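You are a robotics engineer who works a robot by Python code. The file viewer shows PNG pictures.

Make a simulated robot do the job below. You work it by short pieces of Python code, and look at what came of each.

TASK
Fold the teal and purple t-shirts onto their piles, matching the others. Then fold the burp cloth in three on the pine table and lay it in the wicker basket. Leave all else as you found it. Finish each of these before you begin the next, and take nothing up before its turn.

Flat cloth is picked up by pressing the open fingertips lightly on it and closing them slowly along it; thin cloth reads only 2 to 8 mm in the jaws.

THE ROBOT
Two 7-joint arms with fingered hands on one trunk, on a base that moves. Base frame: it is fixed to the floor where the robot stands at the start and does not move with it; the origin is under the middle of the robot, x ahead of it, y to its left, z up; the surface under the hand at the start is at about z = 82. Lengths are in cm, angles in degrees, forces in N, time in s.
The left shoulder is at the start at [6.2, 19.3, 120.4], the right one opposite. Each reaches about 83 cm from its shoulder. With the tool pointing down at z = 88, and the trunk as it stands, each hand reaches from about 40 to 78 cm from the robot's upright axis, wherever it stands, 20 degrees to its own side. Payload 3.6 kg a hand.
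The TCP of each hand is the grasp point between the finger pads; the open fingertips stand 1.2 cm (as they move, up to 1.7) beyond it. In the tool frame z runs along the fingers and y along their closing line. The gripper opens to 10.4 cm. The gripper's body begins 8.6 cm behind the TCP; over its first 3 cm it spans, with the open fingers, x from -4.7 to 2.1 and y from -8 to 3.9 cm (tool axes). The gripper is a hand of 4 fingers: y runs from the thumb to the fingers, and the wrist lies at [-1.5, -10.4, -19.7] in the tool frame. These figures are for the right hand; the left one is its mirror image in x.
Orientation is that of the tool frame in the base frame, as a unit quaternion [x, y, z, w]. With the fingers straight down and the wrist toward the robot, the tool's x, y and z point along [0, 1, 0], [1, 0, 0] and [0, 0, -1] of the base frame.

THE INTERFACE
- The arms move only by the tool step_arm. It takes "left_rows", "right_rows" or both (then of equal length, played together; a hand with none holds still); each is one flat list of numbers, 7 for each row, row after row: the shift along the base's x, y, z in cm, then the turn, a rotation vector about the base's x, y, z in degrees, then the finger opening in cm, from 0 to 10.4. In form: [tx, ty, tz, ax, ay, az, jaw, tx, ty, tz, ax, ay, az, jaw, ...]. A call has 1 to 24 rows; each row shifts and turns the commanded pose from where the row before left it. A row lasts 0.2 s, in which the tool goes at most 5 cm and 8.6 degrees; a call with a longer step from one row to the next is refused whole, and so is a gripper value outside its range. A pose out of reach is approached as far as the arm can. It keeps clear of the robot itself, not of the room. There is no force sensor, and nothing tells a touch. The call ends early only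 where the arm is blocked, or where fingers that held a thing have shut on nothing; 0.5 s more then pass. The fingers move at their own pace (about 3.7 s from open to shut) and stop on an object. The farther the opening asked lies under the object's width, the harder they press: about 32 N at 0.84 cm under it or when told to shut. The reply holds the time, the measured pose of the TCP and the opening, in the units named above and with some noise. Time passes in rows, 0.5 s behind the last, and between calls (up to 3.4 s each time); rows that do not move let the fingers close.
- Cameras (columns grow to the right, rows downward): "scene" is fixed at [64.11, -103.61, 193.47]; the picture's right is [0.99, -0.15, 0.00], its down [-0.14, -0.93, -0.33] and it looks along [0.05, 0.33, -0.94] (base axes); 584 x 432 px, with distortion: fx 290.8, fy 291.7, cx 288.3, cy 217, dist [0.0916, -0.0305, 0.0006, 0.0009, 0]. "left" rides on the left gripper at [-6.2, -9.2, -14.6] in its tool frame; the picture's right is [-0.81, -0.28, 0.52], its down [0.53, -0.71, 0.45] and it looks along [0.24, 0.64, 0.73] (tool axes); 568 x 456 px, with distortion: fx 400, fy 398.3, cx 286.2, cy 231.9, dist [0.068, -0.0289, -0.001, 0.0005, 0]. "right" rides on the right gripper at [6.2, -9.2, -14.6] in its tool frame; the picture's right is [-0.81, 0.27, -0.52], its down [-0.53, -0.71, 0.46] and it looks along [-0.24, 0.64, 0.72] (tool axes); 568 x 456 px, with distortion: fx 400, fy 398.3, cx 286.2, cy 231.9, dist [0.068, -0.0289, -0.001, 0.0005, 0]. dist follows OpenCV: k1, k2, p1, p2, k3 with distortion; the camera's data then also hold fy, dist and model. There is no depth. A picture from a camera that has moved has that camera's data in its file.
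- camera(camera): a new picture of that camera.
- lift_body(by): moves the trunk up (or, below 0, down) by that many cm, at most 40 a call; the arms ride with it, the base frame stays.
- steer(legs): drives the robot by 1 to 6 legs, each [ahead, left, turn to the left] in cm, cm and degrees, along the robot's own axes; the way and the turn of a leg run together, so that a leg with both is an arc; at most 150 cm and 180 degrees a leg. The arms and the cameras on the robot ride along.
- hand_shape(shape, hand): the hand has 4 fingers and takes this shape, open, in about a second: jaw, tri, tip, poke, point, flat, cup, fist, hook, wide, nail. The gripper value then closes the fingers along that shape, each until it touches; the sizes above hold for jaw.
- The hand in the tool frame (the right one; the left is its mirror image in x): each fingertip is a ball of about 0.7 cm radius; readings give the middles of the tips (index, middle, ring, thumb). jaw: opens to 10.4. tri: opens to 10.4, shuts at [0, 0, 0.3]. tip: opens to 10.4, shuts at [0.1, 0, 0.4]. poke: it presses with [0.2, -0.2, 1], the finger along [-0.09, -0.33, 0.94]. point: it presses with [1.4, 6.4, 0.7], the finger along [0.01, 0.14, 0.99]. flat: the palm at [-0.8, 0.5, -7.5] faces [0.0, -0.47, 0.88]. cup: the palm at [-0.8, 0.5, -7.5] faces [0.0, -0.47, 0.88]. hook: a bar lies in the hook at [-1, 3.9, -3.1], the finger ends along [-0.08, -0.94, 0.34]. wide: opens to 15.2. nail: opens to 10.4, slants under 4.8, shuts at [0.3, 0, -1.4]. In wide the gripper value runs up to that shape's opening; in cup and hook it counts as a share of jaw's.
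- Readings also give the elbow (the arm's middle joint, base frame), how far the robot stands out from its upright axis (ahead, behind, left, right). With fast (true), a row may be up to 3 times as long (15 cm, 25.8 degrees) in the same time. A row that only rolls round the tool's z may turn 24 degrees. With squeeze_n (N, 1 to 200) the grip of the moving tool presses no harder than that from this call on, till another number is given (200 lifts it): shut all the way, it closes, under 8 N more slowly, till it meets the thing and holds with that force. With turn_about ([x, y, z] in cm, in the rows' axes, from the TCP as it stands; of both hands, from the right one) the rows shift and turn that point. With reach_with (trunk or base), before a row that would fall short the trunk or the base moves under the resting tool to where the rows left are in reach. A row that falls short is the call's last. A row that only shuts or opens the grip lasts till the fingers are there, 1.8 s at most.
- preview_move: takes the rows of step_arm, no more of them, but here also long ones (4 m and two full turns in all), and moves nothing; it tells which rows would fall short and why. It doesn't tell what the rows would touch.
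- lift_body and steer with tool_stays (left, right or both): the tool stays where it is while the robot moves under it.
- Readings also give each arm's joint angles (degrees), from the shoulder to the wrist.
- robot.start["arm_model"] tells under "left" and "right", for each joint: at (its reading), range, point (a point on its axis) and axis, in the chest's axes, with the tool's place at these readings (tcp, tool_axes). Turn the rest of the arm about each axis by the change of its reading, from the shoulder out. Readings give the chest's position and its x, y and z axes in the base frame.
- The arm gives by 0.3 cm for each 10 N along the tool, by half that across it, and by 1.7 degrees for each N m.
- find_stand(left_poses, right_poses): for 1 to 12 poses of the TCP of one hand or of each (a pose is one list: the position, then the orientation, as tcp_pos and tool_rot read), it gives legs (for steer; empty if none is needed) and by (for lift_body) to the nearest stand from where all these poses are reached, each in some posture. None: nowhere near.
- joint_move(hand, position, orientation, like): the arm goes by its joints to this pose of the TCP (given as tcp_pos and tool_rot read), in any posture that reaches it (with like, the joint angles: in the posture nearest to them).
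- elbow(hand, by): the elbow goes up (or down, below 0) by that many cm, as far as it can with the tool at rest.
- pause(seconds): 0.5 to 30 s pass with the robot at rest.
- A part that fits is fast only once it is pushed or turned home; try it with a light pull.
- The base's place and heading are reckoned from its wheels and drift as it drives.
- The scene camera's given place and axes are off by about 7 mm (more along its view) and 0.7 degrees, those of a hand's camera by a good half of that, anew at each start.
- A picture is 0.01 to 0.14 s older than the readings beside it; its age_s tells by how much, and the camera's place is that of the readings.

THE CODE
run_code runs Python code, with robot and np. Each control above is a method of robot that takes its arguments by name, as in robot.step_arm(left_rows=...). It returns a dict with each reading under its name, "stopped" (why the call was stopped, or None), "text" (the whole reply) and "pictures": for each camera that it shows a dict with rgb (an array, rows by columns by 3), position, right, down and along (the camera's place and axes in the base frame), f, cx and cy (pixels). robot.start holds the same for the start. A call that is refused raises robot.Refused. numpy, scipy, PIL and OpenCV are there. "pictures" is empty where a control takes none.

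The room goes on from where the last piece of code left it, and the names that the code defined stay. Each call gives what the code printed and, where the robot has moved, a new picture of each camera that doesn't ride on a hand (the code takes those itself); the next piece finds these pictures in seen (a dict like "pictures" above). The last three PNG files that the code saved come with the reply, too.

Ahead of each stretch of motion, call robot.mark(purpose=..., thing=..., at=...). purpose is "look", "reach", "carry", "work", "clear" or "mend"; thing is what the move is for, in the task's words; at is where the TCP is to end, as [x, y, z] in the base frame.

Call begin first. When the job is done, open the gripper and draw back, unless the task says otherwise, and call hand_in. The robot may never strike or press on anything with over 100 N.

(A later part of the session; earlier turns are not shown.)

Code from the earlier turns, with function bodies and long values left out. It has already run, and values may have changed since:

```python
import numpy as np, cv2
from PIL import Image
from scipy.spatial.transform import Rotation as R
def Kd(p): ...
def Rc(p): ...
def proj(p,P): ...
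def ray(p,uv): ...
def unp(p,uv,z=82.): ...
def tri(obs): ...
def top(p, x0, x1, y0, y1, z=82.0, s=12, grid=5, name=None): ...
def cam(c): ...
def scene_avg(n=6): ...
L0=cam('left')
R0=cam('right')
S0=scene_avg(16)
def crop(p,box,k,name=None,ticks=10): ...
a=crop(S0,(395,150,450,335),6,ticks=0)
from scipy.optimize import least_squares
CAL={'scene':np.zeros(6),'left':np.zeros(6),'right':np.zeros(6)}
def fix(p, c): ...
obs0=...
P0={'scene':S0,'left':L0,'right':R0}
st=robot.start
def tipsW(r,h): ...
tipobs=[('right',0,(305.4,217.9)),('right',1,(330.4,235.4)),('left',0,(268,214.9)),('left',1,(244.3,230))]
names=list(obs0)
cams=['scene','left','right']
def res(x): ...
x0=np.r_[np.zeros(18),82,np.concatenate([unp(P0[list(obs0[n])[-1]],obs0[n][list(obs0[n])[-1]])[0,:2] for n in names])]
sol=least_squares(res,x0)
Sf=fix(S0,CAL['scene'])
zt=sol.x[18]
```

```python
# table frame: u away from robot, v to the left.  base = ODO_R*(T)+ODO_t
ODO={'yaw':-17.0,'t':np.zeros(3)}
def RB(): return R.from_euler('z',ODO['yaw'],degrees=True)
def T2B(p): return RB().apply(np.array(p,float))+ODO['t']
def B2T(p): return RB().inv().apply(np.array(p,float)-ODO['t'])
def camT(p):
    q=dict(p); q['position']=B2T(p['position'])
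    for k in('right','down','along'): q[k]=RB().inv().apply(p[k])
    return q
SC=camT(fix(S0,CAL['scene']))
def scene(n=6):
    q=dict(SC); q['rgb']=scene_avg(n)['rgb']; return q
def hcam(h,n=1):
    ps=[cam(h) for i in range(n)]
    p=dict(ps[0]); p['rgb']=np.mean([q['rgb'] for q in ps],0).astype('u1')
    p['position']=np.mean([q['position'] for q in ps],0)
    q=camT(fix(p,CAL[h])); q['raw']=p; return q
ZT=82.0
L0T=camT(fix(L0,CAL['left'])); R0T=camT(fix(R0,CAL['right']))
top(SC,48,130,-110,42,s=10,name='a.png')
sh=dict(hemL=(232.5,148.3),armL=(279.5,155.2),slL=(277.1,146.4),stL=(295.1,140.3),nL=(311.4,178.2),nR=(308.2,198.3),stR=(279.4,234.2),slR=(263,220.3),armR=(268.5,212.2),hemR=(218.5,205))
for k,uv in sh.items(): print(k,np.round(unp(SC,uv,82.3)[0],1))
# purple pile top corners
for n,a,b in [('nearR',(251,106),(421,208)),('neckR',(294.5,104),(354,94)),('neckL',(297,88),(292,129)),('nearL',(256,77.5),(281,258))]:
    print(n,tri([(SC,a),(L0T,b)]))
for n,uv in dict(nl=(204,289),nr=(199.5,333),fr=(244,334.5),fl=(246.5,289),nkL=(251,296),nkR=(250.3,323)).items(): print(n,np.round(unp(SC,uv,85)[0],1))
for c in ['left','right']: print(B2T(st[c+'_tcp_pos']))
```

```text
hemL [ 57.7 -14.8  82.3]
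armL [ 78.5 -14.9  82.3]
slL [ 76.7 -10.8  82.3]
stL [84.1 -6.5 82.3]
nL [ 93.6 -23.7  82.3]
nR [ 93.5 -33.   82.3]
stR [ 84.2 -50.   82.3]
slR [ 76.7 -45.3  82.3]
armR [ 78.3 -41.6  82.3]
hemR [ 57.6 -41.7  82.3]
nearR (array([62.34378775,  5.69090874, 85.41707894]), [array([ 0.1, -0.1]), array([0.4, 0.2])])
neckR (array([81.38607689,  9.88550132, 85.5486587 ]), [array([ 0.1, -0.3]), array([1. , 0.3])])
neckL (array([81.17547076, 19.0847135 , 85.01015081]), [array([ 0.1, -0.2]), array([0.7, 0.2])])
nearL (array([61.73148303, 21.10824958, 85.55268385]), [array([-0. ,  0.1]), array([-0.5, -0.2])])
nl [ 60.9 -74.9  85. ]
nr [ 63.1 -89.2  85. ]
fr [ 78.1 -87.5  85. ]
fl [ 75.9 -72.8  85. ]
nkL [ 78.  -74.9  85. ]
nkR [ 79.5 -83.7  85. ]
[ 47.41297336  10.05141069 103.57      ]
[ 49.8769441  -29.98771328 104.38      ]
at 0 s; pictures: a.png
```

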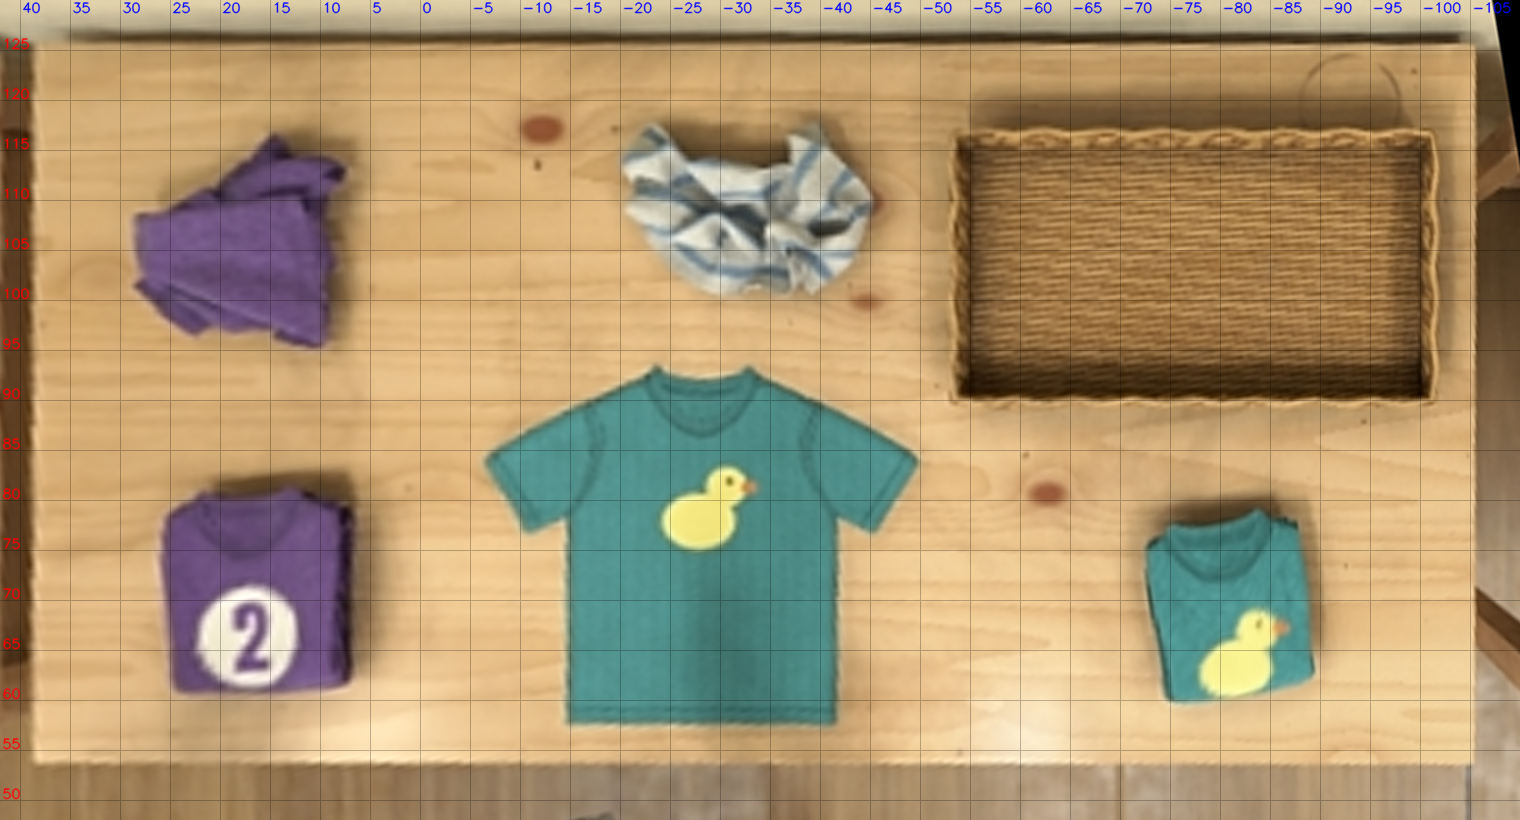

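```python
AM=st['arm_model']
def fk(h,q):
    m=AM[h]; Rm=np.eye(3); t=np.zeros(3); pts=[]; axs=[]
    for i in range(7):
        a=np.array(m['axis'][i]); a=a/np.linalg.norm(a); p=np.array(m['point'][i])
        pts.append(Rm@p+t); axs.append(Rm@a)
        Ri=R.from_rotvec(a*np.radians(q[i]-m['at'][i])).as_matrix()
        t=t+Rm@(p-Ri@p); Rm=Rm@Ri
    return Rm@np.array(m['tcp'])+t, Rm@np.array(m['tool_axes']).T, np.array(pts), np.array(axs)
DOWN=R.from_matrix(np.array([[0,1,0],[1,0,0],[0,0,-1.]]).T)
def ori(yaw=0,pitch=0,roll=0):
    # yaw: heading of tool y (thumb->fingers) from +u; pitch>0: fingers point forward (toward tool +y); roll>0: fingers point to the left of that heading
    return R.from_euler('z',yaw,degrees=True)*R.from_euler('y',-pitch,degrees=True)*R.from_euler('x',roll,degrees=True)*DOWN
def chestT(stand,cp=(4.3,0.2,121.24),pitch=25):
    Rz=R.from_euler('z',stand[2],degrees=True)
    return np.array([stand[0],stand[1],0])+Rz.apply(cp), Rz*R.from_euler('y',pitch,degrees=True)
def ik(h,pos,rot,chest,q0,wq=0.002):
    cp,cR=chest; p=cR.inv().apply(np.array(pos)-cp); Rt=(cR.inv()*rot).as_matrix()
    rg=np.array(AM[h]['range']); q0=np.clip(np.array(q0,float),rg[:,0]+1,rg[:,1]-1)
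    def f(q):
        a,b,_,_=fk(h,q); return np.r_[a-p,R.from_matrix(b@Rt.T).as_rotvec()*20,wq*(q-q0)]
    s=least_squares(f,q0,bounds=(rg[:,0],rg[:,1]))
    _,_,pts,_=fk(h,s.x)
    return s.x,np.linalg.norm(s.fun[:6]),cp+cR.apply(pts[3])
stand=(20,-28.25,0); ch=chestT(stand)
for h,sg in(('left',1),('right',-1)):
    q=AM[h]['at']
    for pos,yaw in [((60,-28.25+sg*11,95),-35*sg),((60,-28.25+sg*11,83),-35*sg),((58,-28.25+sg*11,122),-35*sg),((91,-28.25+sg*11,84),-35*sg),((91,-28.25+sg*11,83),0),((91,-28.25-sg*11,83),0),((91,-28.25-sg*11,83),-35*sg),((67,-28.25+sg*20,83),-70*sg),((67,-28.25-sg*6,83),-70*sg)]:
        q,e,el=ik(h,pos,ori(yaw),ch,q); print(h,pos,yaw,np.round(q),round(e,2),np.round(el))
def poseB(pos,rot): return list(map(float,np.r_[T2B(pos),(RB()*rot).as_quat()]))
r=robot.find_stand(left_poses=[poseB((60,-17.3,83),ori(-35)),poseB((91,-17.3,83),ori(-35)),poseB((58,-17.3,122),ori(-35))],right_poses=[poseB((60,-39.2,83),ori(35)),poseB((91,-39.2,83),ori(35)),poseB((58,-39.2,122),ori(35))])
print(r['text'])
```

```text
left (60, -17.25, 95) -35 [ 123.   60. -112.  138.   49.  -53.   58.] 0.0 [ 44.  17. 122.]
left (60, -17.25, 83) -35 [ 102.   55. -115.  128.   25.  -46.   66.] 0.0 [ 45.  15. 115.]
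left (58, -17.25, 122) -35 [144.  56. -75. 127. 103. -82.  41.] 0.0 [ 43.  16. 131.]
left (91, -17.25, 84) -35 [ 97.  12. -83.  29.  95. -42. -27.] 0.01 [ 56.  -5. 111.]
left (91, -17.25, 83) 0 [ 96.  15. -89.  45.  53. -46.  45.] 0.0 [ 55.  -4. 111.]
left (91, -39.25, 83) 0 [ 96. -21. -89.  11.  49. -40.  51.] 3.04 [ 53. -23. 111.]
left (91, -39.25, 83) -35 [ 95. -16. -73.  11.  69. -33. -10.] 3.09 [ 54. -20. 111.]
left (67, -8.25, 83) -70 [ 91.  16. -49.   2.  94. -93. -96.] 10.85 [ 55.  -2. 110.]
left (67, -34.25, 83) -70 [ 57.  11. -43.  94.  45. -76. -23.] 0.0 [44. -5. 95.]
right (60, -39.25, 95) 35 [-20. 147.  21. 138.  21. -28. 108.] 0.01 [ 47. -63. 138.]
right (60, -39.25, 83) 35 [-48. 145.  26. 128.   3. -38. 111.] 0.0 [ 52. -64. 126.]
right (58, -39.25, 122) 35 [-15. 122.  80. 127. 109. -70.  37.] 0.0 [ 39. -72. 135.]
right (91, -39.25, 84) 35 [-66. 147.  60.  71.  91. -16.   9.] 6.62 [ 54. -62. 118.]
right (91, -39.25, 83) 0 [-66. 147.  60.  78.  48. -30.  79.] 7.52 [ 54. -62. 118.]
right (91, -17.25, 83) 0 [-66. 147.  66.  93.  34. -31.  96.] 20.25 [ 54. -62. 119.]
right (91, -17.25, 83) 35 [-66. 147.  65.  90.  39. -17.  65.] 18.95 [ 54. -62. 119.]
right (67, -48.25, 83) 70 [-44. 141.  19.  97.  18.  19.  63.] 0.0 [ 50. -66. 127.]
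right (67, -22.25, 83) 70 [-66. 147.  60. 106.  62. -18.  22.] 5.59 [ 54. -62. 118.]
legs: [[15.0, -22.5, 0.0], [0.0, 0.0, -15.0]]
by: -10.0
at 0 s; pictures: scene
```

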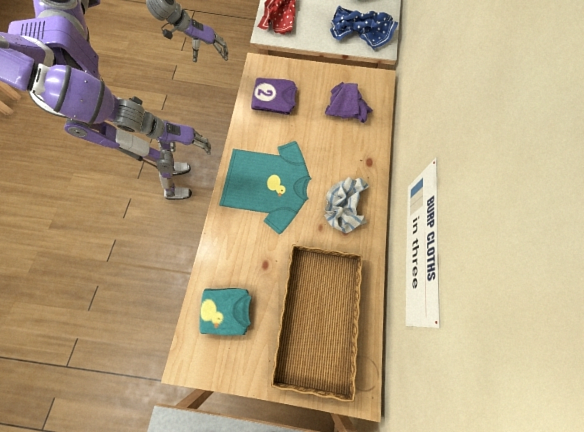

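```python
from scipy.spatial.transform import Slerp
from scipy.interpolate import PchipInterpolator
LAST=dict(st); CMD={}; LOG=[]
def meas(h,r=None):
    r=r or LAST
    return B2T(r[h+'_tcp_pos']), RB().inv()*R.from_quat(r[h+'_tool_rot'])
def ypr(rot):
    a=(rot*DOWN.inv()).as_euler('ZYX',degrees=True); return np.array([a[0],-a[1],a[2]])
def standT():
    x,y,hd=LAST['robot x, y, heading']; p=B2T([x,y,0]); return np.array([p[0],p[1],hd-ODO['yaw']])
def chestNow():
    return B2T(LAST['chest position']), RB().inv()*R.from_matrix(np.array(LAST['chest axes']).T)
def upd(r):
    for k,v in r.items():
        if k!='pictures': LAST[k]=v
    LOG.append({k:v for k,v in r.items() if k!='pictures'})
    if r.get('stopped'): print('STOPPED:',r['stopped'])
def sync(hs=('left','right')):
    for h in hs:
        p,q=meas(h); CMD[h]=[p,q,CMD[h][2] if h in CMD else 10.4]
def show():
    for h in('left','right'):
        p,q=meas(h); print(h,np.round(p,2),np.round(ypr(q),1),'jaw',LAST[h+'_grip_width'],'err',np.round(p-CMD[h][0],2),'q',np.round(LAST[h+'_joint angles']).astype(int).tolist(),'elb',np.round(B2T(LAST[h+'_elbow'])))
    print('stand',np.round(standT(),1),'chest',np.round(chestNow()[0],1),'t',LAST['clock'])
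def tips(h):
    p,q=meas(h); return p+q.apply(np.array(LAST[h+'_fingertips']))
def mark(purpose,thing,at): robot.mark(purpose=purpose,thing=thing,at=[round(float(x),1) for x in T2B(at)])
def leg_to(goal,s=None):
    s=standT() if s is None else s; th=np.radians(goal[2]-s[2]); a=np.radians(s[2])
    d=np.array([[np.cos(a),np.sin(a)],[-np.sin(a),np.cos(a)]])@(np.array(goal[:2])-s[:2])
    if abs(th)>1e-3:
        V=np.array([[np.sin(th),-(1-np.cos(th))],[1-np.cos(th),np.sin(th)]])/th; d=np.linalg.solve(V,d)
    return [round(float(d[0]),2),round(float(d[1]),2),round(float(np.degrees(th)),2)]
def drive(goal,**kw):
    r=robot.steer(legs=[leg_to(goal)],**kw); upd(r); sync(); show(); return r
def interp(h,wps,ns):
    # wps: list of (pos,rot,jaw) or None entries; ns rows per segment; smooth through the points
    P=[CMD[h][0]];Q=[CMD[h][1]];J=[CMD[h][2]]
    for w in wps:
        w=list(w)+[None]*(3-len(w))
        P.append(P[-1] if w[0] is None else np.array(w[0],float)); Q.append(Q[-1] if w[1] is None else w[1]); J.append(J[-1] if w[2] is None else w[2])
    t=np.r_[0,np.cumsum(ns)]; tt=np.arange(1,t[-1]+1)
    pp=PchipInterpolator(t,np.array(P))(tt) if len(t)>2 else np.array([np.interp(tt,t,np.array(P)[:,i]) for i in range(3)]).T
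    qq=Slerp(t,R.concatenate(Q))(tt); jj=np.interp(tt,t,J)
    return [(pp[i],qq[i],jj[i]) for i in range(len(tt))]
def torows(h,seq,start=None):
    p,q=(start or CMD[h])[:2]; rows=[]
    for a,b,j in seq:
        rows.append(list(RB().apply(a-p))+list(RB().apply((b*q.inv()).as_rotvec(degrees=True)))+[float(np.clip(j,0,15.2))]); p,q=a,b
    return np.array(rows)
def play(seqs,dry=False,**kw):
    rows={h:torows(h,s) for h,s in seqs.items()}; n=len(next(iter(rows.values())))
    for h,x in rows.items():
        a=np.linalg.norm(x[:,:3],axis=1).max(); b=np.linalg.norm(x[:,3:6],axis=1).max()
        if dry: print(h,'rows',n,'max step',round(a,2),round(b,1))
        elif not kw.get('fast'): assert a<=5 and b<=8.6,(h,a,b)
    if dry:
        k=int(np.ceil(n/24)); idx=list(range(n-1,-1,-k))[::-1]
        r=robot.preview_move(**{h+'_rows':[round(float(v),3) for v in torows(h,[s[i] for i in idx]).ravel()] for h,s in seqs.items()}); print(r['text']); return r
    k=int(np.ceil(n/24)); cuts=np.linspace(0,n,k+1).round().astype(int)
    for i0,i1 in zip(cuts[:-1],cuts[1:]):
        r=robot.step_arm(**{h+'_rows':[round(float(v),3) for v in x[i0:i1].ravel()] for h,x in rows.items()},**kw); upd(r)
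        for h,s in seqs.items(): CMD[h]=list(s[i1-1])
        bad=[h for h in seqs if np.linalg.norm(meas(h)[0]-CMD[h][0])>1.5]
        if r.get('stopped') or bad:
            print('SHORT',bad); print(r['text']); show(); sync(list(seqs)); raise RuntimeError('stopped')
    return r
def go(ns,left=None,right=None,dry=False,**kw):
    seqs={h:interp(h,w,ns) for h,w in(('left',left),('right',right)) if w is not None}
    r=play(seqs,dry=dry,**kw)
    if not dry: show()
    return r
sync()
print(leg_to((20,-28.25,0)))
mark('reach','teal t-shirt',(60,-17,104))
r=drive((20,-28.25,0)); print(r['text'])
```

```text
[15.51, -30.85, -17.1]
left [ 68.14 -30.94 103.59] [ 0.7 -0.   0. ] jaw 10.37 err [0. 0. 0.] q [128, 18, -98, 112, 63, -85, 97] elb [ 56.  -1. 127.]
right [ 59.25 -70.07 104.42] [ 0.6  0.1 -0.1] jaw 10.37 err [0. 0. 0.] q [28, 140, -39, 122, -30, 8, 156] elb [ 27. -68. 143.]
stand [ 19.8 -27.3   0.6] chest [ 24.2 -27.2 121.2] t 3.4
clock: 3.4
left_tcp_pos: [56.12, -49.51, 103.59]
left_tool_rot: [0.8, 0.6, 0.0, 0.0]
left_grip_width: 10.37
left_shape: jaw
left_fingertips: [[-0.59, 5.8, 0.31], [1.12, 5.87, 0.37], [2.81, 6.02, 0.02], [0.04, -5.95, 0.21]]
left_joint angles: [127.6, 17.6, -97.6, 111.5, 62.9, -85.2, 96.6]
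left_elbow: [53.0, -17.2, 126.7]
right_tcp_pos: [36.18, -84.33, 104.42]
right_tool_rot: [0.801, 0.599, 0.0, 0.001]
right_grip_width: 10.37
right_shape: jaw
right_fingertips: [[0.58, 5.76, 0.32], [-1.09, 5.81, 0.36], [-2.83, 5.89, 0.0], [-0.02, -5.87, 0.21]]
right_joint angles: [28.4, 140.0, -38.8, 122.5, -29.5, 8.2, 156.0]
right_elbow: [6.3, -73.0, 143.2]
trunk travel left (down, up): [-43.5, 10.1]
robot x, y, heading: [10.96, -31.86, -16.4]
stands out: [56.0, 26.0, 32.0, 52.0]
chest position: [15.2, -33.09, 121.24]
chest axes: [[0.8699, -0.2552, -0.422], [0.2813, 0.9596, -0.0005], [0.4051, -0.1182, 0.9066]]
at 3 s; pictures: scene
```

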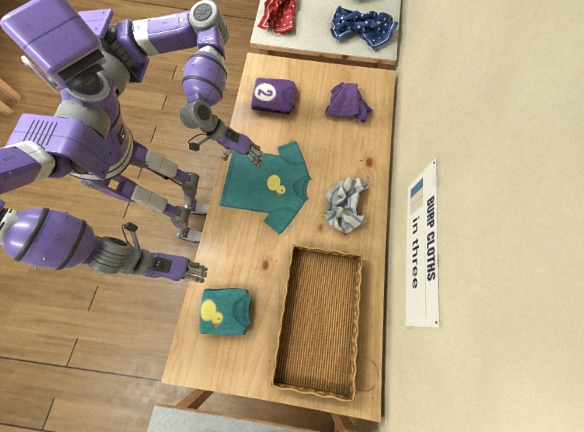

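```python
L1=hcam('left',3); R1=hcam('right',3)
a=top(L1,50,128,-100,-10,s=11); b=top(R1,50,128,-110,-40,s=11)
Image.fromarray(np.hstack([a,b])).save('a.png')
Image.fromarray(np.hstack([L1['rgb'],R1['rgb']])).resize((1704,684),Image.LANCZOS).save('b.png')
def iks(h,pos,rot,chest,n=40,seed=0):
    rng=np.random.default_rng(seed); rg=np.array(AM[h]['range']); out=[]
    for i in range(n):
        q,e,el=ik(h,pos,rot,chest,rng.uniform(rg[:,0],rg[:,1]),wq=1e-4)
        if e<0.1: out.append((np.min(np.minimum(q-rg[:,0],rg[:,1]-q)),q,el))
    return sorted(out,key=lambda x:x[2][2])
for m,q,el in iks('right',(60,-39,88),ori(35),chestNow()): print(round(m),np.round(q),np.round(el))
```

```text
10 [  26.   -1.    1.  134.   20. -103.  -25.] [ 30. -46.  89.]
10 [  27.   -7.    4.  134.   16. -105.  -31.] [ 30. -43.  90.]
0 [  27.   -7.    4.  134. -164.  105.  148.] [ 30. -43.  90.]
0 [  27.   -7.    4.  134. -164.  105.  148.] [ 30. -43.  90.]
0 [  28.   16.   -9.  134. -151.   95.  172.] [ 31. -55.  91.]
0 [  28.   16.   -9.  134. -151.   95.  172.] [ 31. -55.  91.]
10 [ 28.  17.  -9. 134.  29. -95.  -7.] [ 31. -55.  91.]
1 [  33.   34.  -20.  134. -144.   85. -171.] [ 33. -63.  95.]
10 [ 35.  39. -24. 134.  37. -82.  13.] [ 33. -65.  96.]
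10 [ 45.  50. -38. 134.  39. -73.  24.] [ 36. -69. 101.]
10 [  58.   57.  -54.  134. -140.   66. -146.] [ 38. -71. 106.]
10 [ 66.  60. -64. 134.  40. -62.  38.] [ 39. -72. 108.]
10 [  78.   62.  -77.  134. -141.   58. -136.] [ 41. -73. 111.]
10 [ 80.  62. -80. 134.  39. -57.  45.] [ 41. -73. 111.]
10 [ 87.  63. -87. 134.  38. -55.  48.] [ 41. -73. 113.]
10 [ 89.  63. -90. 134.  38. -55.  49.] [ 42. -73. 113.]
10 [ 108.   61. -112.  134. -145.   49. -121.] [ 44. -72. 117.]
10 [ 110.   61. -113.  134. -145.   48. -120.] [ 44. -72. 118.]
0 [-66. 120.  62. 134.  34. -47.  63.] [ 45. -72. 119.]
4 [ -62.  122.   57.  134. -148.   46. -114.] [ 45. -72. 120.]
10 [-51. 127.  44. 134.  28. -41.  77.] [ 47. -70. 123.]
0 [ 137.   47. -147.  134.   20.  -38.   90.] [ 48. -68. 127.]
0 [-34. 147.  20. 134.   4. -34. 117.] [ 51. -62. 132.]
0 [-34. 147.  20. 134.   4. -34. 117.] [ 51. -62. 132.]
at 3 s; pictures: a.png, b.png
```

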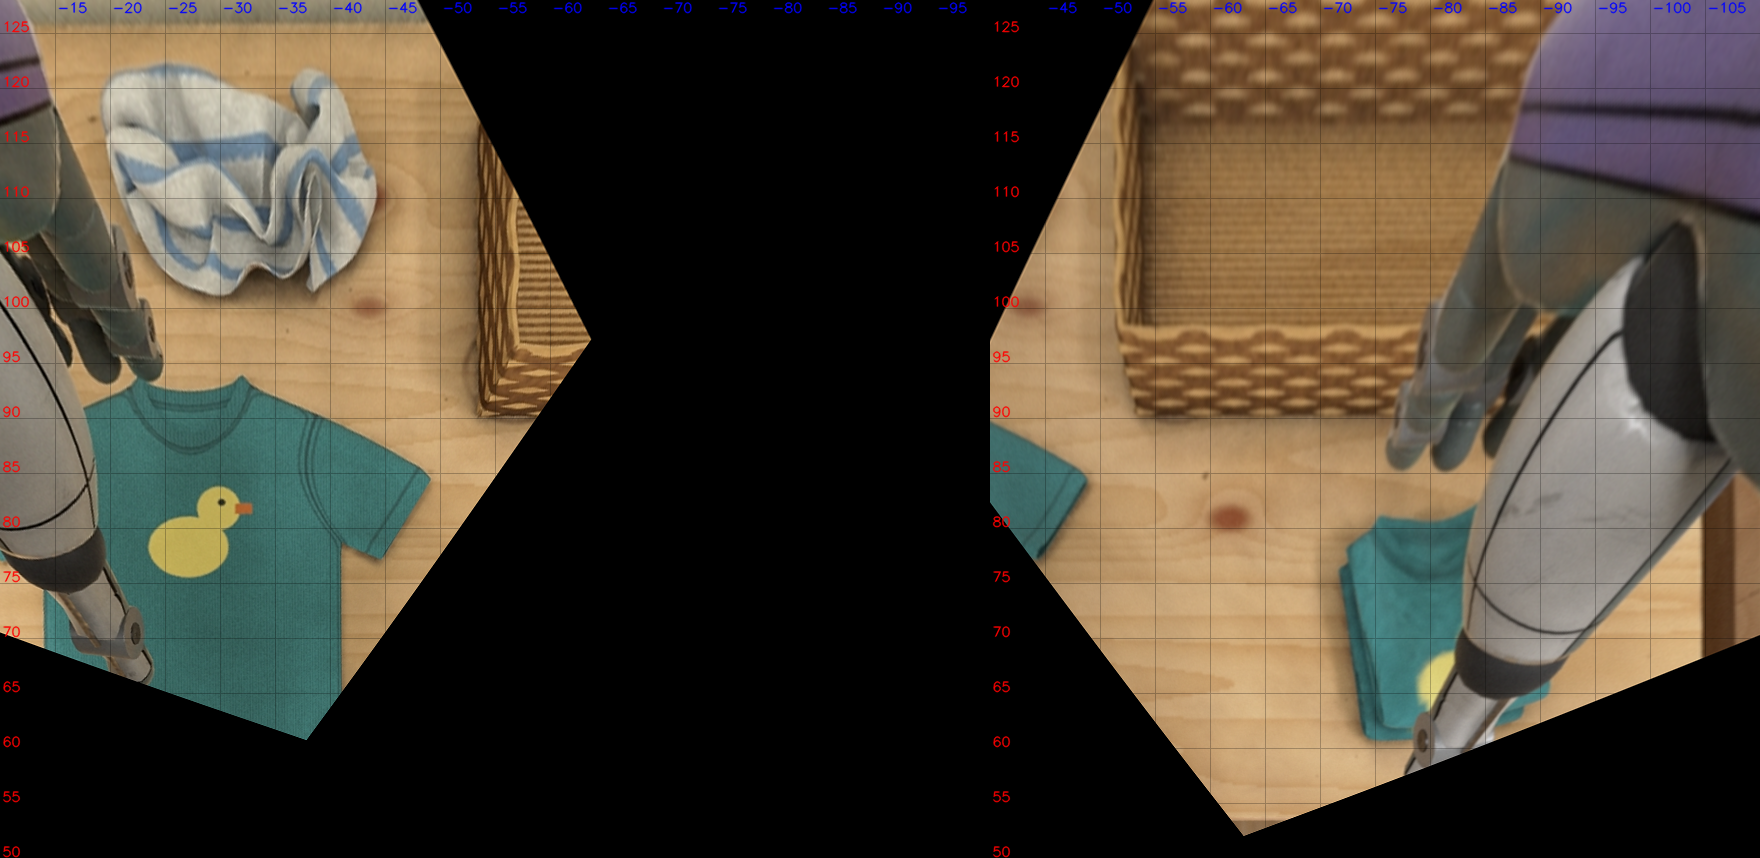

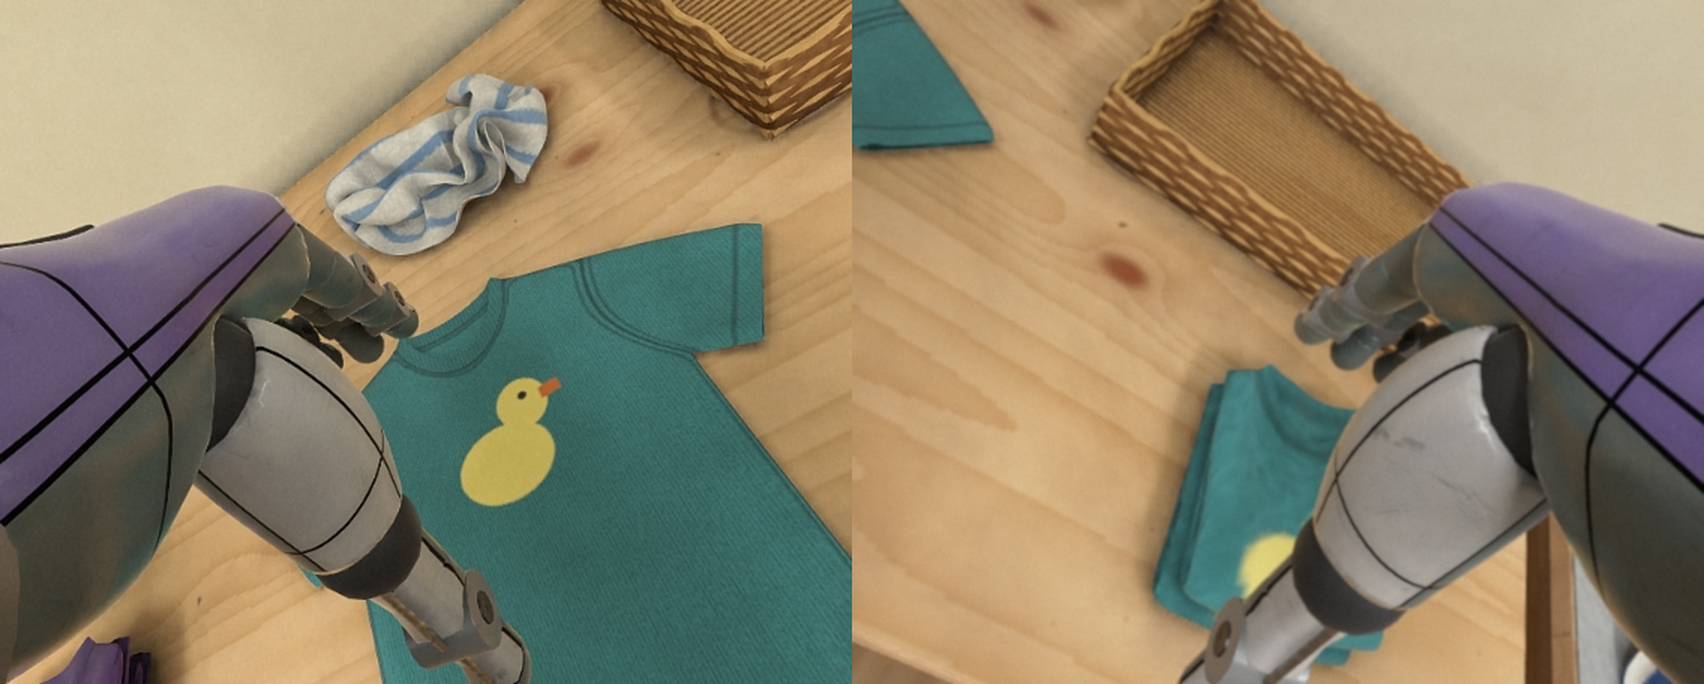

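```python
from scipy.optimize import minimize
from scipy.ndimage import map_coordinates
TU=(54.5,125.);TV=(-104.5,37.5)
def woodmask(im):
    hsv=cv2.cvtColor(im,cv2.COLOR_RGB2HSV).astype(int)
    return (hsv[...,0]>=3)&(hsv[...,0]<=24)&(hsv[...,1]>55)&(hsv[...,2]>85)
def feat(p,s=5,blur=0.45):
    im=top(p,TU[0],TU[1],TV[0],TV[1],s=s,grid=0,z=ZT)
    m=woodmask(cv2.GaussianBlur(im,(0,0),1.0)).astype('u1')
    m=cv2.morphologyEx(m,cv2.MORPH_CLOSE,np.ones((5,5),'u1'))
    U,V=np.meshgrid(TU[1]-np.arange(im.shape[0])/s,TV[1]-np.arange(im.shape[1])/s,indexing='ij')
    m[(U>87)&(V<-49)]=0
    m=cv2.erode(m,np.ones((15,15),'u1')).astype('f4')
    g=np.log(im[...,1].astype('f4')+5)
    f=lambda sg: cv2.GaussianBlur(g*m,(0,0),sg*s)/(cv2.GaussianBlur(m,(0,0),sg*s)+1e-6)
    return (f(blur)-f(1.8))*m,m,U,V
REF=feat(SC,blur=0.25)
def register(ps,apply=True,s=5,yaw=True):
    pts=[];val=[]
    for p in ps:
        f,m,U,V=feat(p); d=np.hypot(U-p['position'][0],V-p['position'][1]); hgt=p['position'][2]-ZT
        k=(m>0)&(d<2.6*hgt); pts.append(np.c_[U[k],V[k]]); val.append(f[k])
    pts=np.vstack(pts)[::2]; val=np.concatenate(val)[::2]; c=pts.mean(0)
    def cost(x):
        a=np.radians(x[2]*yaw); Q=(pts-c)@np.array([[np.cos(a),np.sin(a)],[-np.sin(a),np.cos(a)]])+c+x[:2]
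        ij=[(TU[1]-Q[:,0])*s,(TV[1]-Q[:,1])*s]; r=map_coordinates(REF[0],ij,order=1); w=map_coordinates(REF[1],ij,order=1)
        return -(r*val*w).sum()/np.sqrt((r*r*w).sum()*(val*val*w).sum()+1e-12)+0.01*x[2]**2
    best=min(([du,dv,0] for du in np.arange(-2,2.1,.5) for dv in np.arange(-2,2.1,1.)),key=lambda x:cost(np.array(x)))
    o=minimize(cost,np.array(best,float),method='Nelder-Mead',options=dict(initial_simplex=np.array(best)+np.vstack([np.zeros(3),np.eye(3)*.4]),xatol=.01))
    x=o.x; x[2]*=yaw; print('reg',np.round(x,2),'ncc',round(-o.fun,2),'n',len(val),'c',np.round(c))
    if apply: shiftODO(x,c)
    return x,c
def shiftODO(x,c):
    c3=np.r_[c,0]; Rz=R.from_euler('z',x[2],degrees=True); b=T2B(c3)
    ODO['yaw']-=x[2]; ODO['t']=b-RB().apply(c3+np.r_[x[:2],0])
    for h in CMD: CMD[h]=[Rz.apply(CMD[h][0]-c3)+c3+np.r_[x[:2],0],Rz*CMD[h][1],CMD[h][2]]
def recam(p,h): 
    q=camT(fix(p['raw'],CAL[h])); q['raw']=p['raw']; return q
register([L0T],False);register([R0T],False)
register([L1],False);register([R1],False);register([L1,R1],True)
L1=recam(L1,'left');R1=recam(R1,'right'); show()
a=top(L1,50,128,-70,-10,s=12); b=top(R1,50,128,-110,-40,s=12)
Image.fromarray(np.hstack([a,b])).save('a.png')
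crop(L1,(230,150,400,330),7,'b.png',ticks=20)
```

```text
reg [-0.21  0.27 -0.06] ncc 0.79 n 14662 c [86. 16.]
reg [-0.24  0.12  0.14] ncc 0.93 n 19455 c [ 92. -13.]
reg [-0.22 -0.76 -0.24] ncc 0.76 n 6695 c [ 98. -26.]
reg [-0.27 -0.93 -0.1 ] ncc 0.96 n 9108 c [ 75. -63.]
reg [-0.24 -0.88 -0.11] ncc 0.89 n 15802 c [ 85. -48.]
left [ 67.94 -31.78 103.59] [ 0.6 -0.   0. ] jaw 10.37 err [0. 0. 0.] q [128, 18, -98, 112, 63, -85, 97] elb [ 56.  -2. 127.]
right [ 58.97 -70.89 104.42] [ 0.5  0.1 -0.1] jaw 10.37 err [0. 0. 0.] q [28, 140, -39, 122, -30, 8, 156] elb [ 27. -69. 143.]
stand [ 19.6 -28.    0.5] chest [ 24.  -28.  121.2] t 3.4
at 3 s; pictures: a.png, b.png
```

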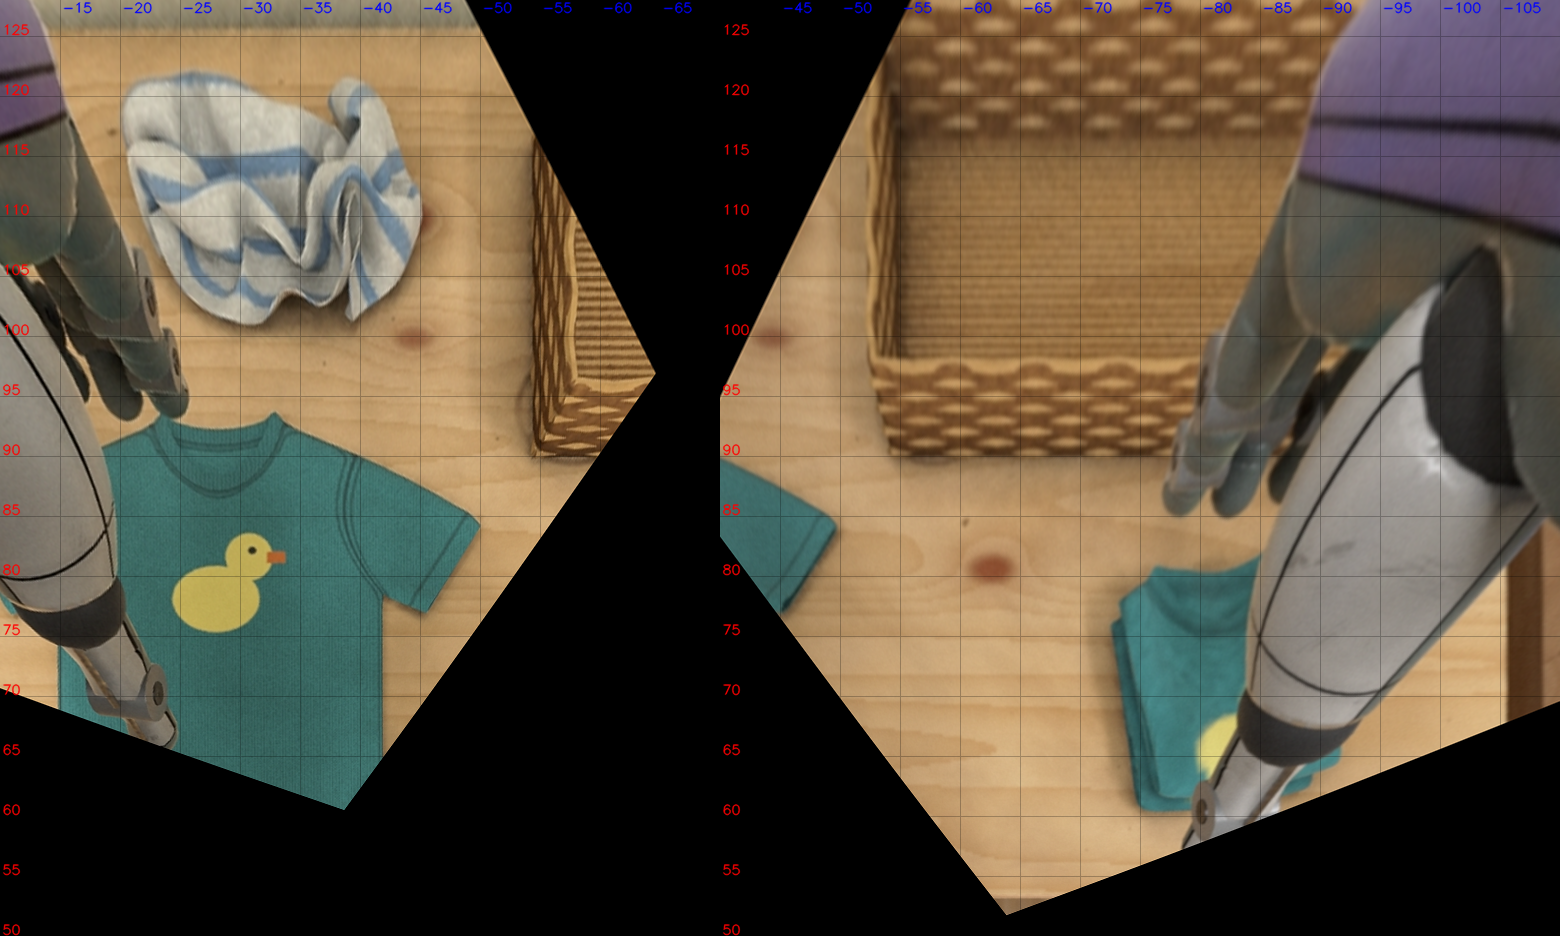

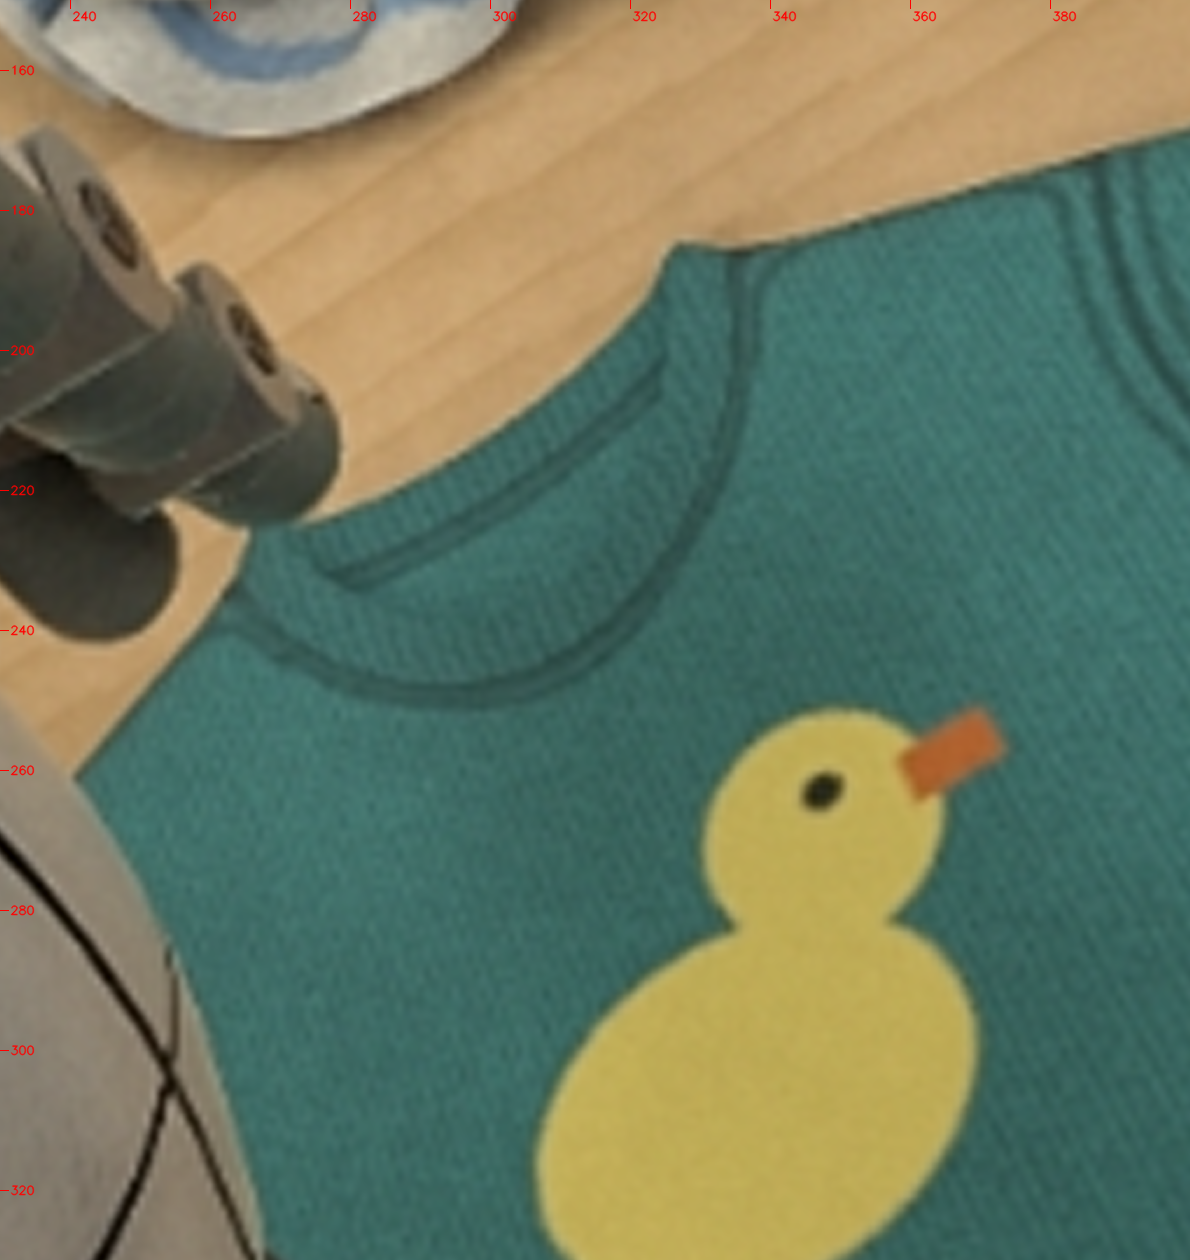

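```python
def jmove(h,pos,rot,like=None):
    pb=poseB(pos,rot); kw={} if like is None else dict(like=[float(x) for x in like])
    r=robot.joint_move(hand=h,position=pb[:3],orientation=pb[3:],**kw); upd(r)
    CMD[h]=[np.array(pos,float),rot,CMD[h][2]]; show(); return r
gL=np.array([60.6,-17.45,0]); gR=np.array([60.55,-39.05,0]); Z=np.array([0,0,1.])
mark('reach','teal t-shirt',gR+83.5*Z)
jmove('right',gR+[1,-3,94],ori(40),like=[70,60,-66,134,40,-62,38])
args=dict(left=[(gL+[2,-2,94],ori(-30),6),(gL+85.5*Z,ori(-40),4)],right=[(gR+[.3,-1,89],ori(40),6),(gR+85.5*Z,ori(40),4)])
go([7,6],dry=True,**args)
```

```text
left [ 67.97 -31.88 103.56] [ 0.6 -0.2 -0. ] jaw 10.37 err [ 0.03 -0.1  -0.03] q [128, 18, -98, 111, 63, -85, 97] elb [ 56.  -2. 127.]
right [ 61.55 -42.01  93.99] [40.1  0.1 -0.2] jaw 10.37 err [ 0.    0.04 -0.01] q [68, 63, -51, 133, 57, -66, 24] elb [ 39. -74. 110.]
stand [ 19.6 -28.    0.5] chest [ 24.  -28.  121.3] t 6.3
left rows 13 max step 2.98 4.4
right rows 13 max step 0.86 0.0
every row is in reach
left fingertips at the last pose, as now bent (base frame): [[55.9, -38.9, 85.2], [57.4, -38.1, 85.1], [58.9, -37.2, 85.5], [50.0, -28.8, 85.3]]
right fingertips at the last pose, as now bent (base frame): [[52.0, -51.5, 85.2], [52.8, -53.0, 85.1], [53.5, -54.6, 85.5], [41.5, -56.6, 85.3]]
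at 6 s; pictures: scene
```

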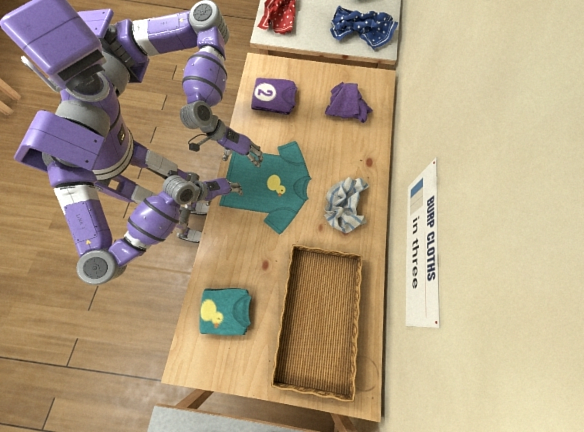

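```python
go([7,6],**args)
def both(name='b.png',n=1,k=1.6):
    global LC,RC
    LC=hcam('left',n); RC=hcam('right',n)
    Image.fromarray(np.hstack([LC['rgb'],RC['rgb']])).resize((int(1136*k),int(456*k)),Image.LANCZOS).save(name)
both()
for h in('left','right'): print(LAST[h+'_fingertips']); print(np.round(tips(h),2))
Image.fromarray(np.hstack([top(LC,52,80,-40,-8,s=25,z=82.3,grid=2),top(RC,52,80,-48,-16,s=25,z=82.3,grid=2)])).save('a.png')
```

```text
left [ 60.57 -17.55  85.48] [-40.2  -0.    0. ] jaw 3.87 err [-0.03 -0.1  -0.02] q [108, 55, -116, 128, 34, -42, 57] elb [ 45.  15. 117.]
right [ 60.57 -39.11  85.54] [40.   0.1 -0.1] jaw 3.96 err [ 0.02 -0.06  0.04] q [58, 56, -57, 128, 41, -60, 27] elb [ 38. -72. 105.]
stand [ 19.6 -28.    0.5] chest [ 24.  -28.1 121.3] t 9.4
[[-0.67, 2.45, 0.38], [1.13, 2.63, 0.4], [2.69, 2.81, -0.03], [0.02, -2.62, 0.33]]
[[ 62.01 -19.64  85.1 ]
 [ 63.31 -18.38  85.08]
 [ 64.46 -17.31  85.51]
 [ 58.59 -15.84  85.15]]
[[0.63, 2.5, 0.45], [-1.17, 2.68, 0.4], [-2.7, 2.82, 0.02], [0.01, -2.61, 0.33]]
[[ 62.08 -37.02  85.09]
 [ 63.37 -38.29  85.14]
 [ 64.46 -39.37  85.53]
 [ 58.56 -40.78  85.21]]
at 9 s; pictures: scene, b.png, a.png
```

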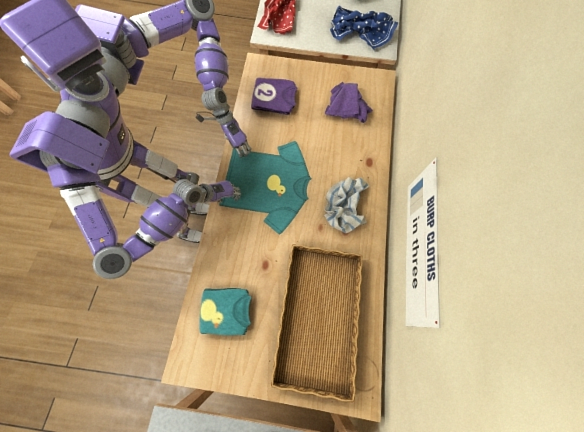

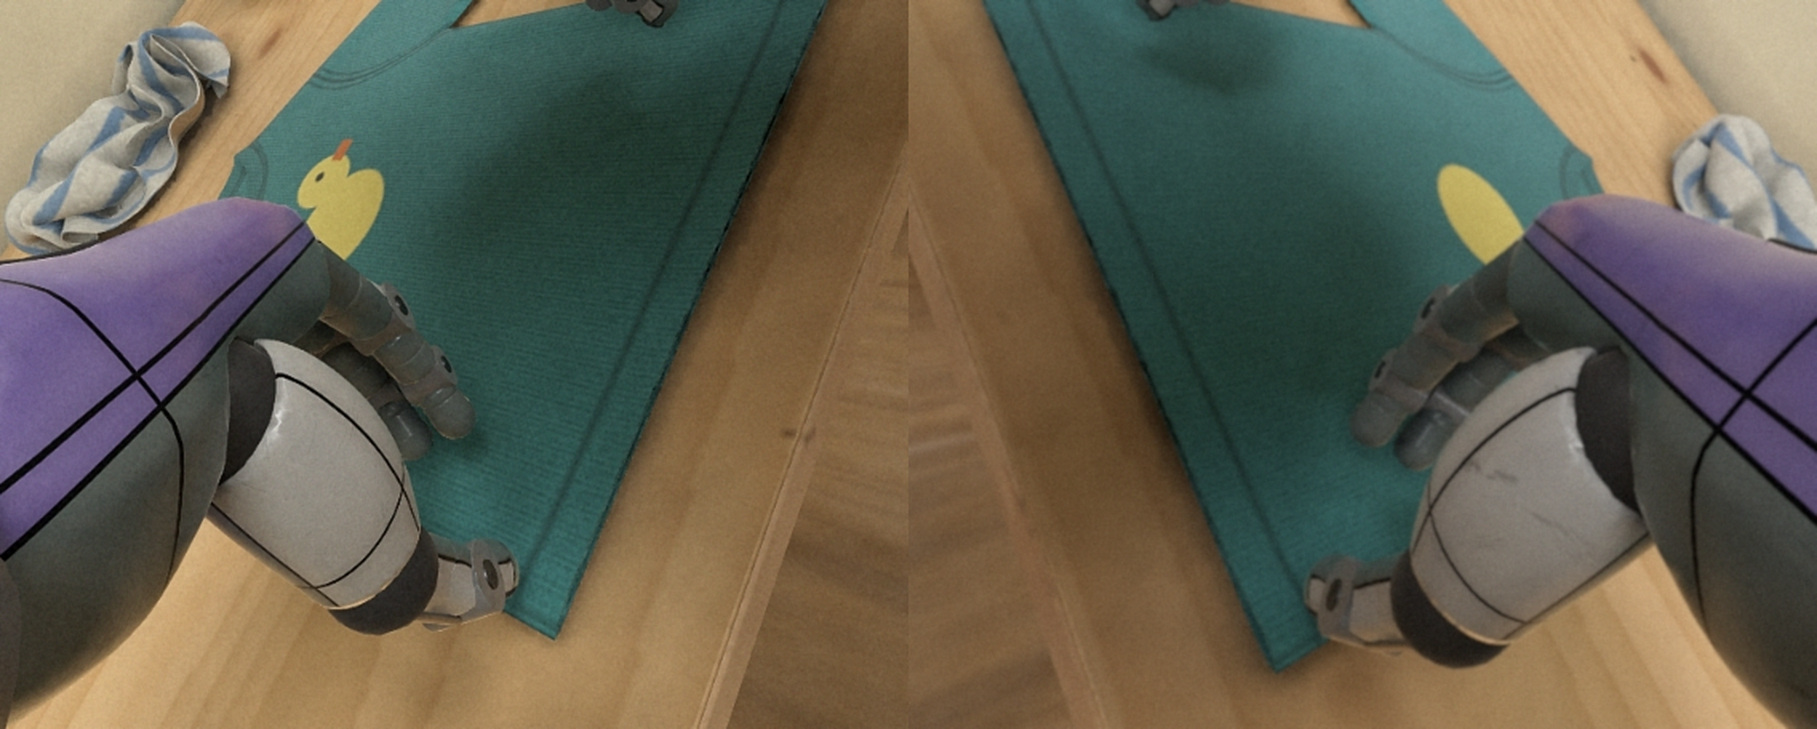

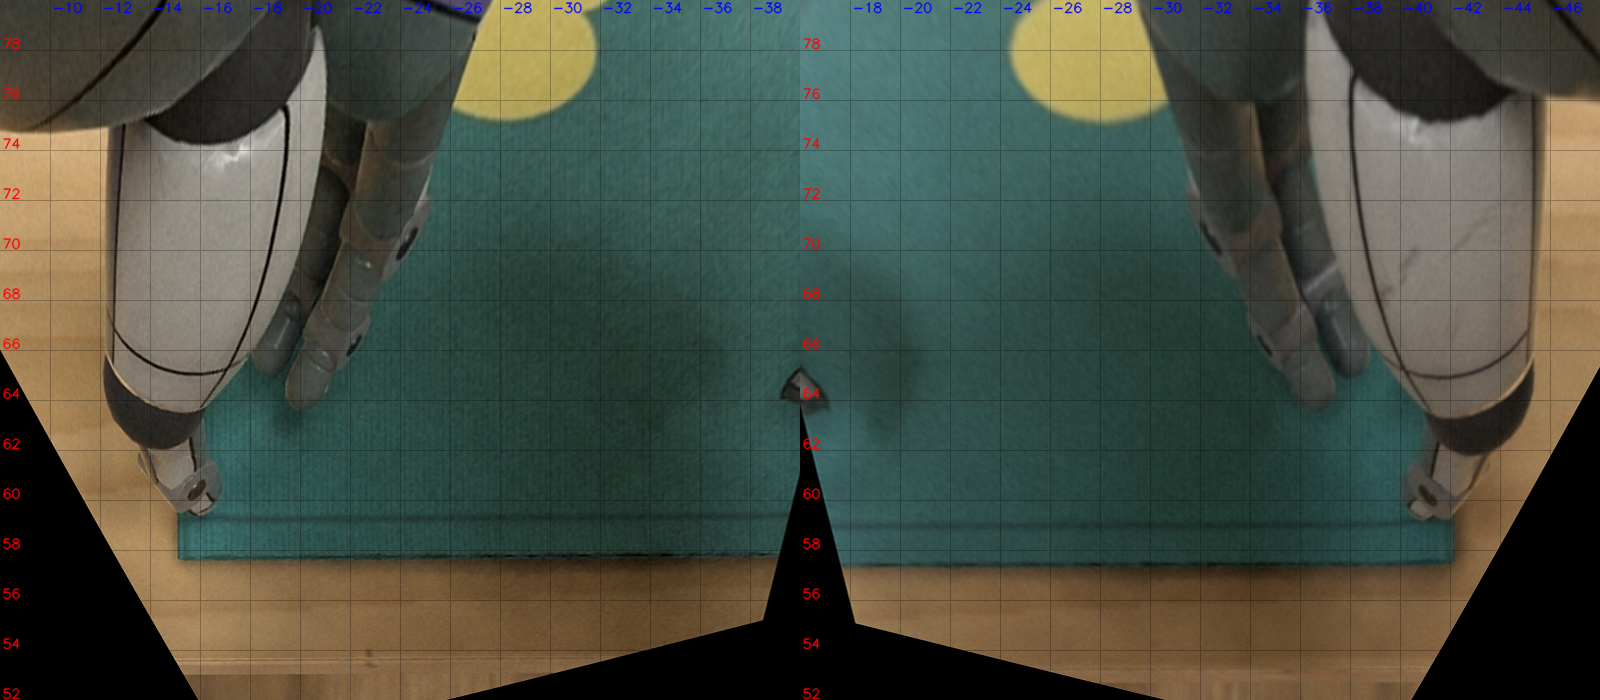

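```python
gL=np.array([60.55,-17.5,0]); gR=np.array([60.4,-39.4,0])
go([2,2],left=[(gL+83.8*Z,),(gL+83.0*Z,)],right=[(gR+83.8*Z,),(gR+83.0*Z,)])
both()
for h in('left','right'): print(LAST[h+'_fingertips']); print(np.round(tips(h),2))
```

```text
left [ 60.63 -17.65  83.3 ] [-40.1   0.4   0. ] jaw 3.95 err [ 0.08 -0.15  0.3 ] q [106, 54, -117, 125, 29, -41, 60] elb [ 46.  15. 116.]
right [ 60.44 -39.43  83.29] [40.   0.1 -0.2] jaw 4.16 err [ 0.04 -0.03  0.29] q [55, 56, -58, 126, 38, -57, 26] elb [ 38. -72. 104.]
stand [ 19.6 -28.    0.5] chest [ 24.  -28.  121.2] t 10.7
[[-0.6, 2.61, 0.35], [1.08, 2.58, 0.38], [2.69, 2.81, -0.03], [-0.02, -2.74, 0.27]]
[[ 62.25 -19.79  82.97]
 [ 63.31 -18.48  82.94]
 [ 64.52 -17.4   83.35]
 [ 58.53 -15.9   83.01]]
[[0.63, 2.5, 0.45], [-1.17, 2.68, 0.4], [-2.7, 2.82, 0.02], [-0.03, -2.76, 0.29]]
[[ 61.96 -37.34  82.84]
 [ 63.25 -38.61  82.9 ]
 [ 64.34 -39.69  83.29]
 [ 58.35 -41.23  82.99]]
at 11 s; pictures: scene, b.png
```

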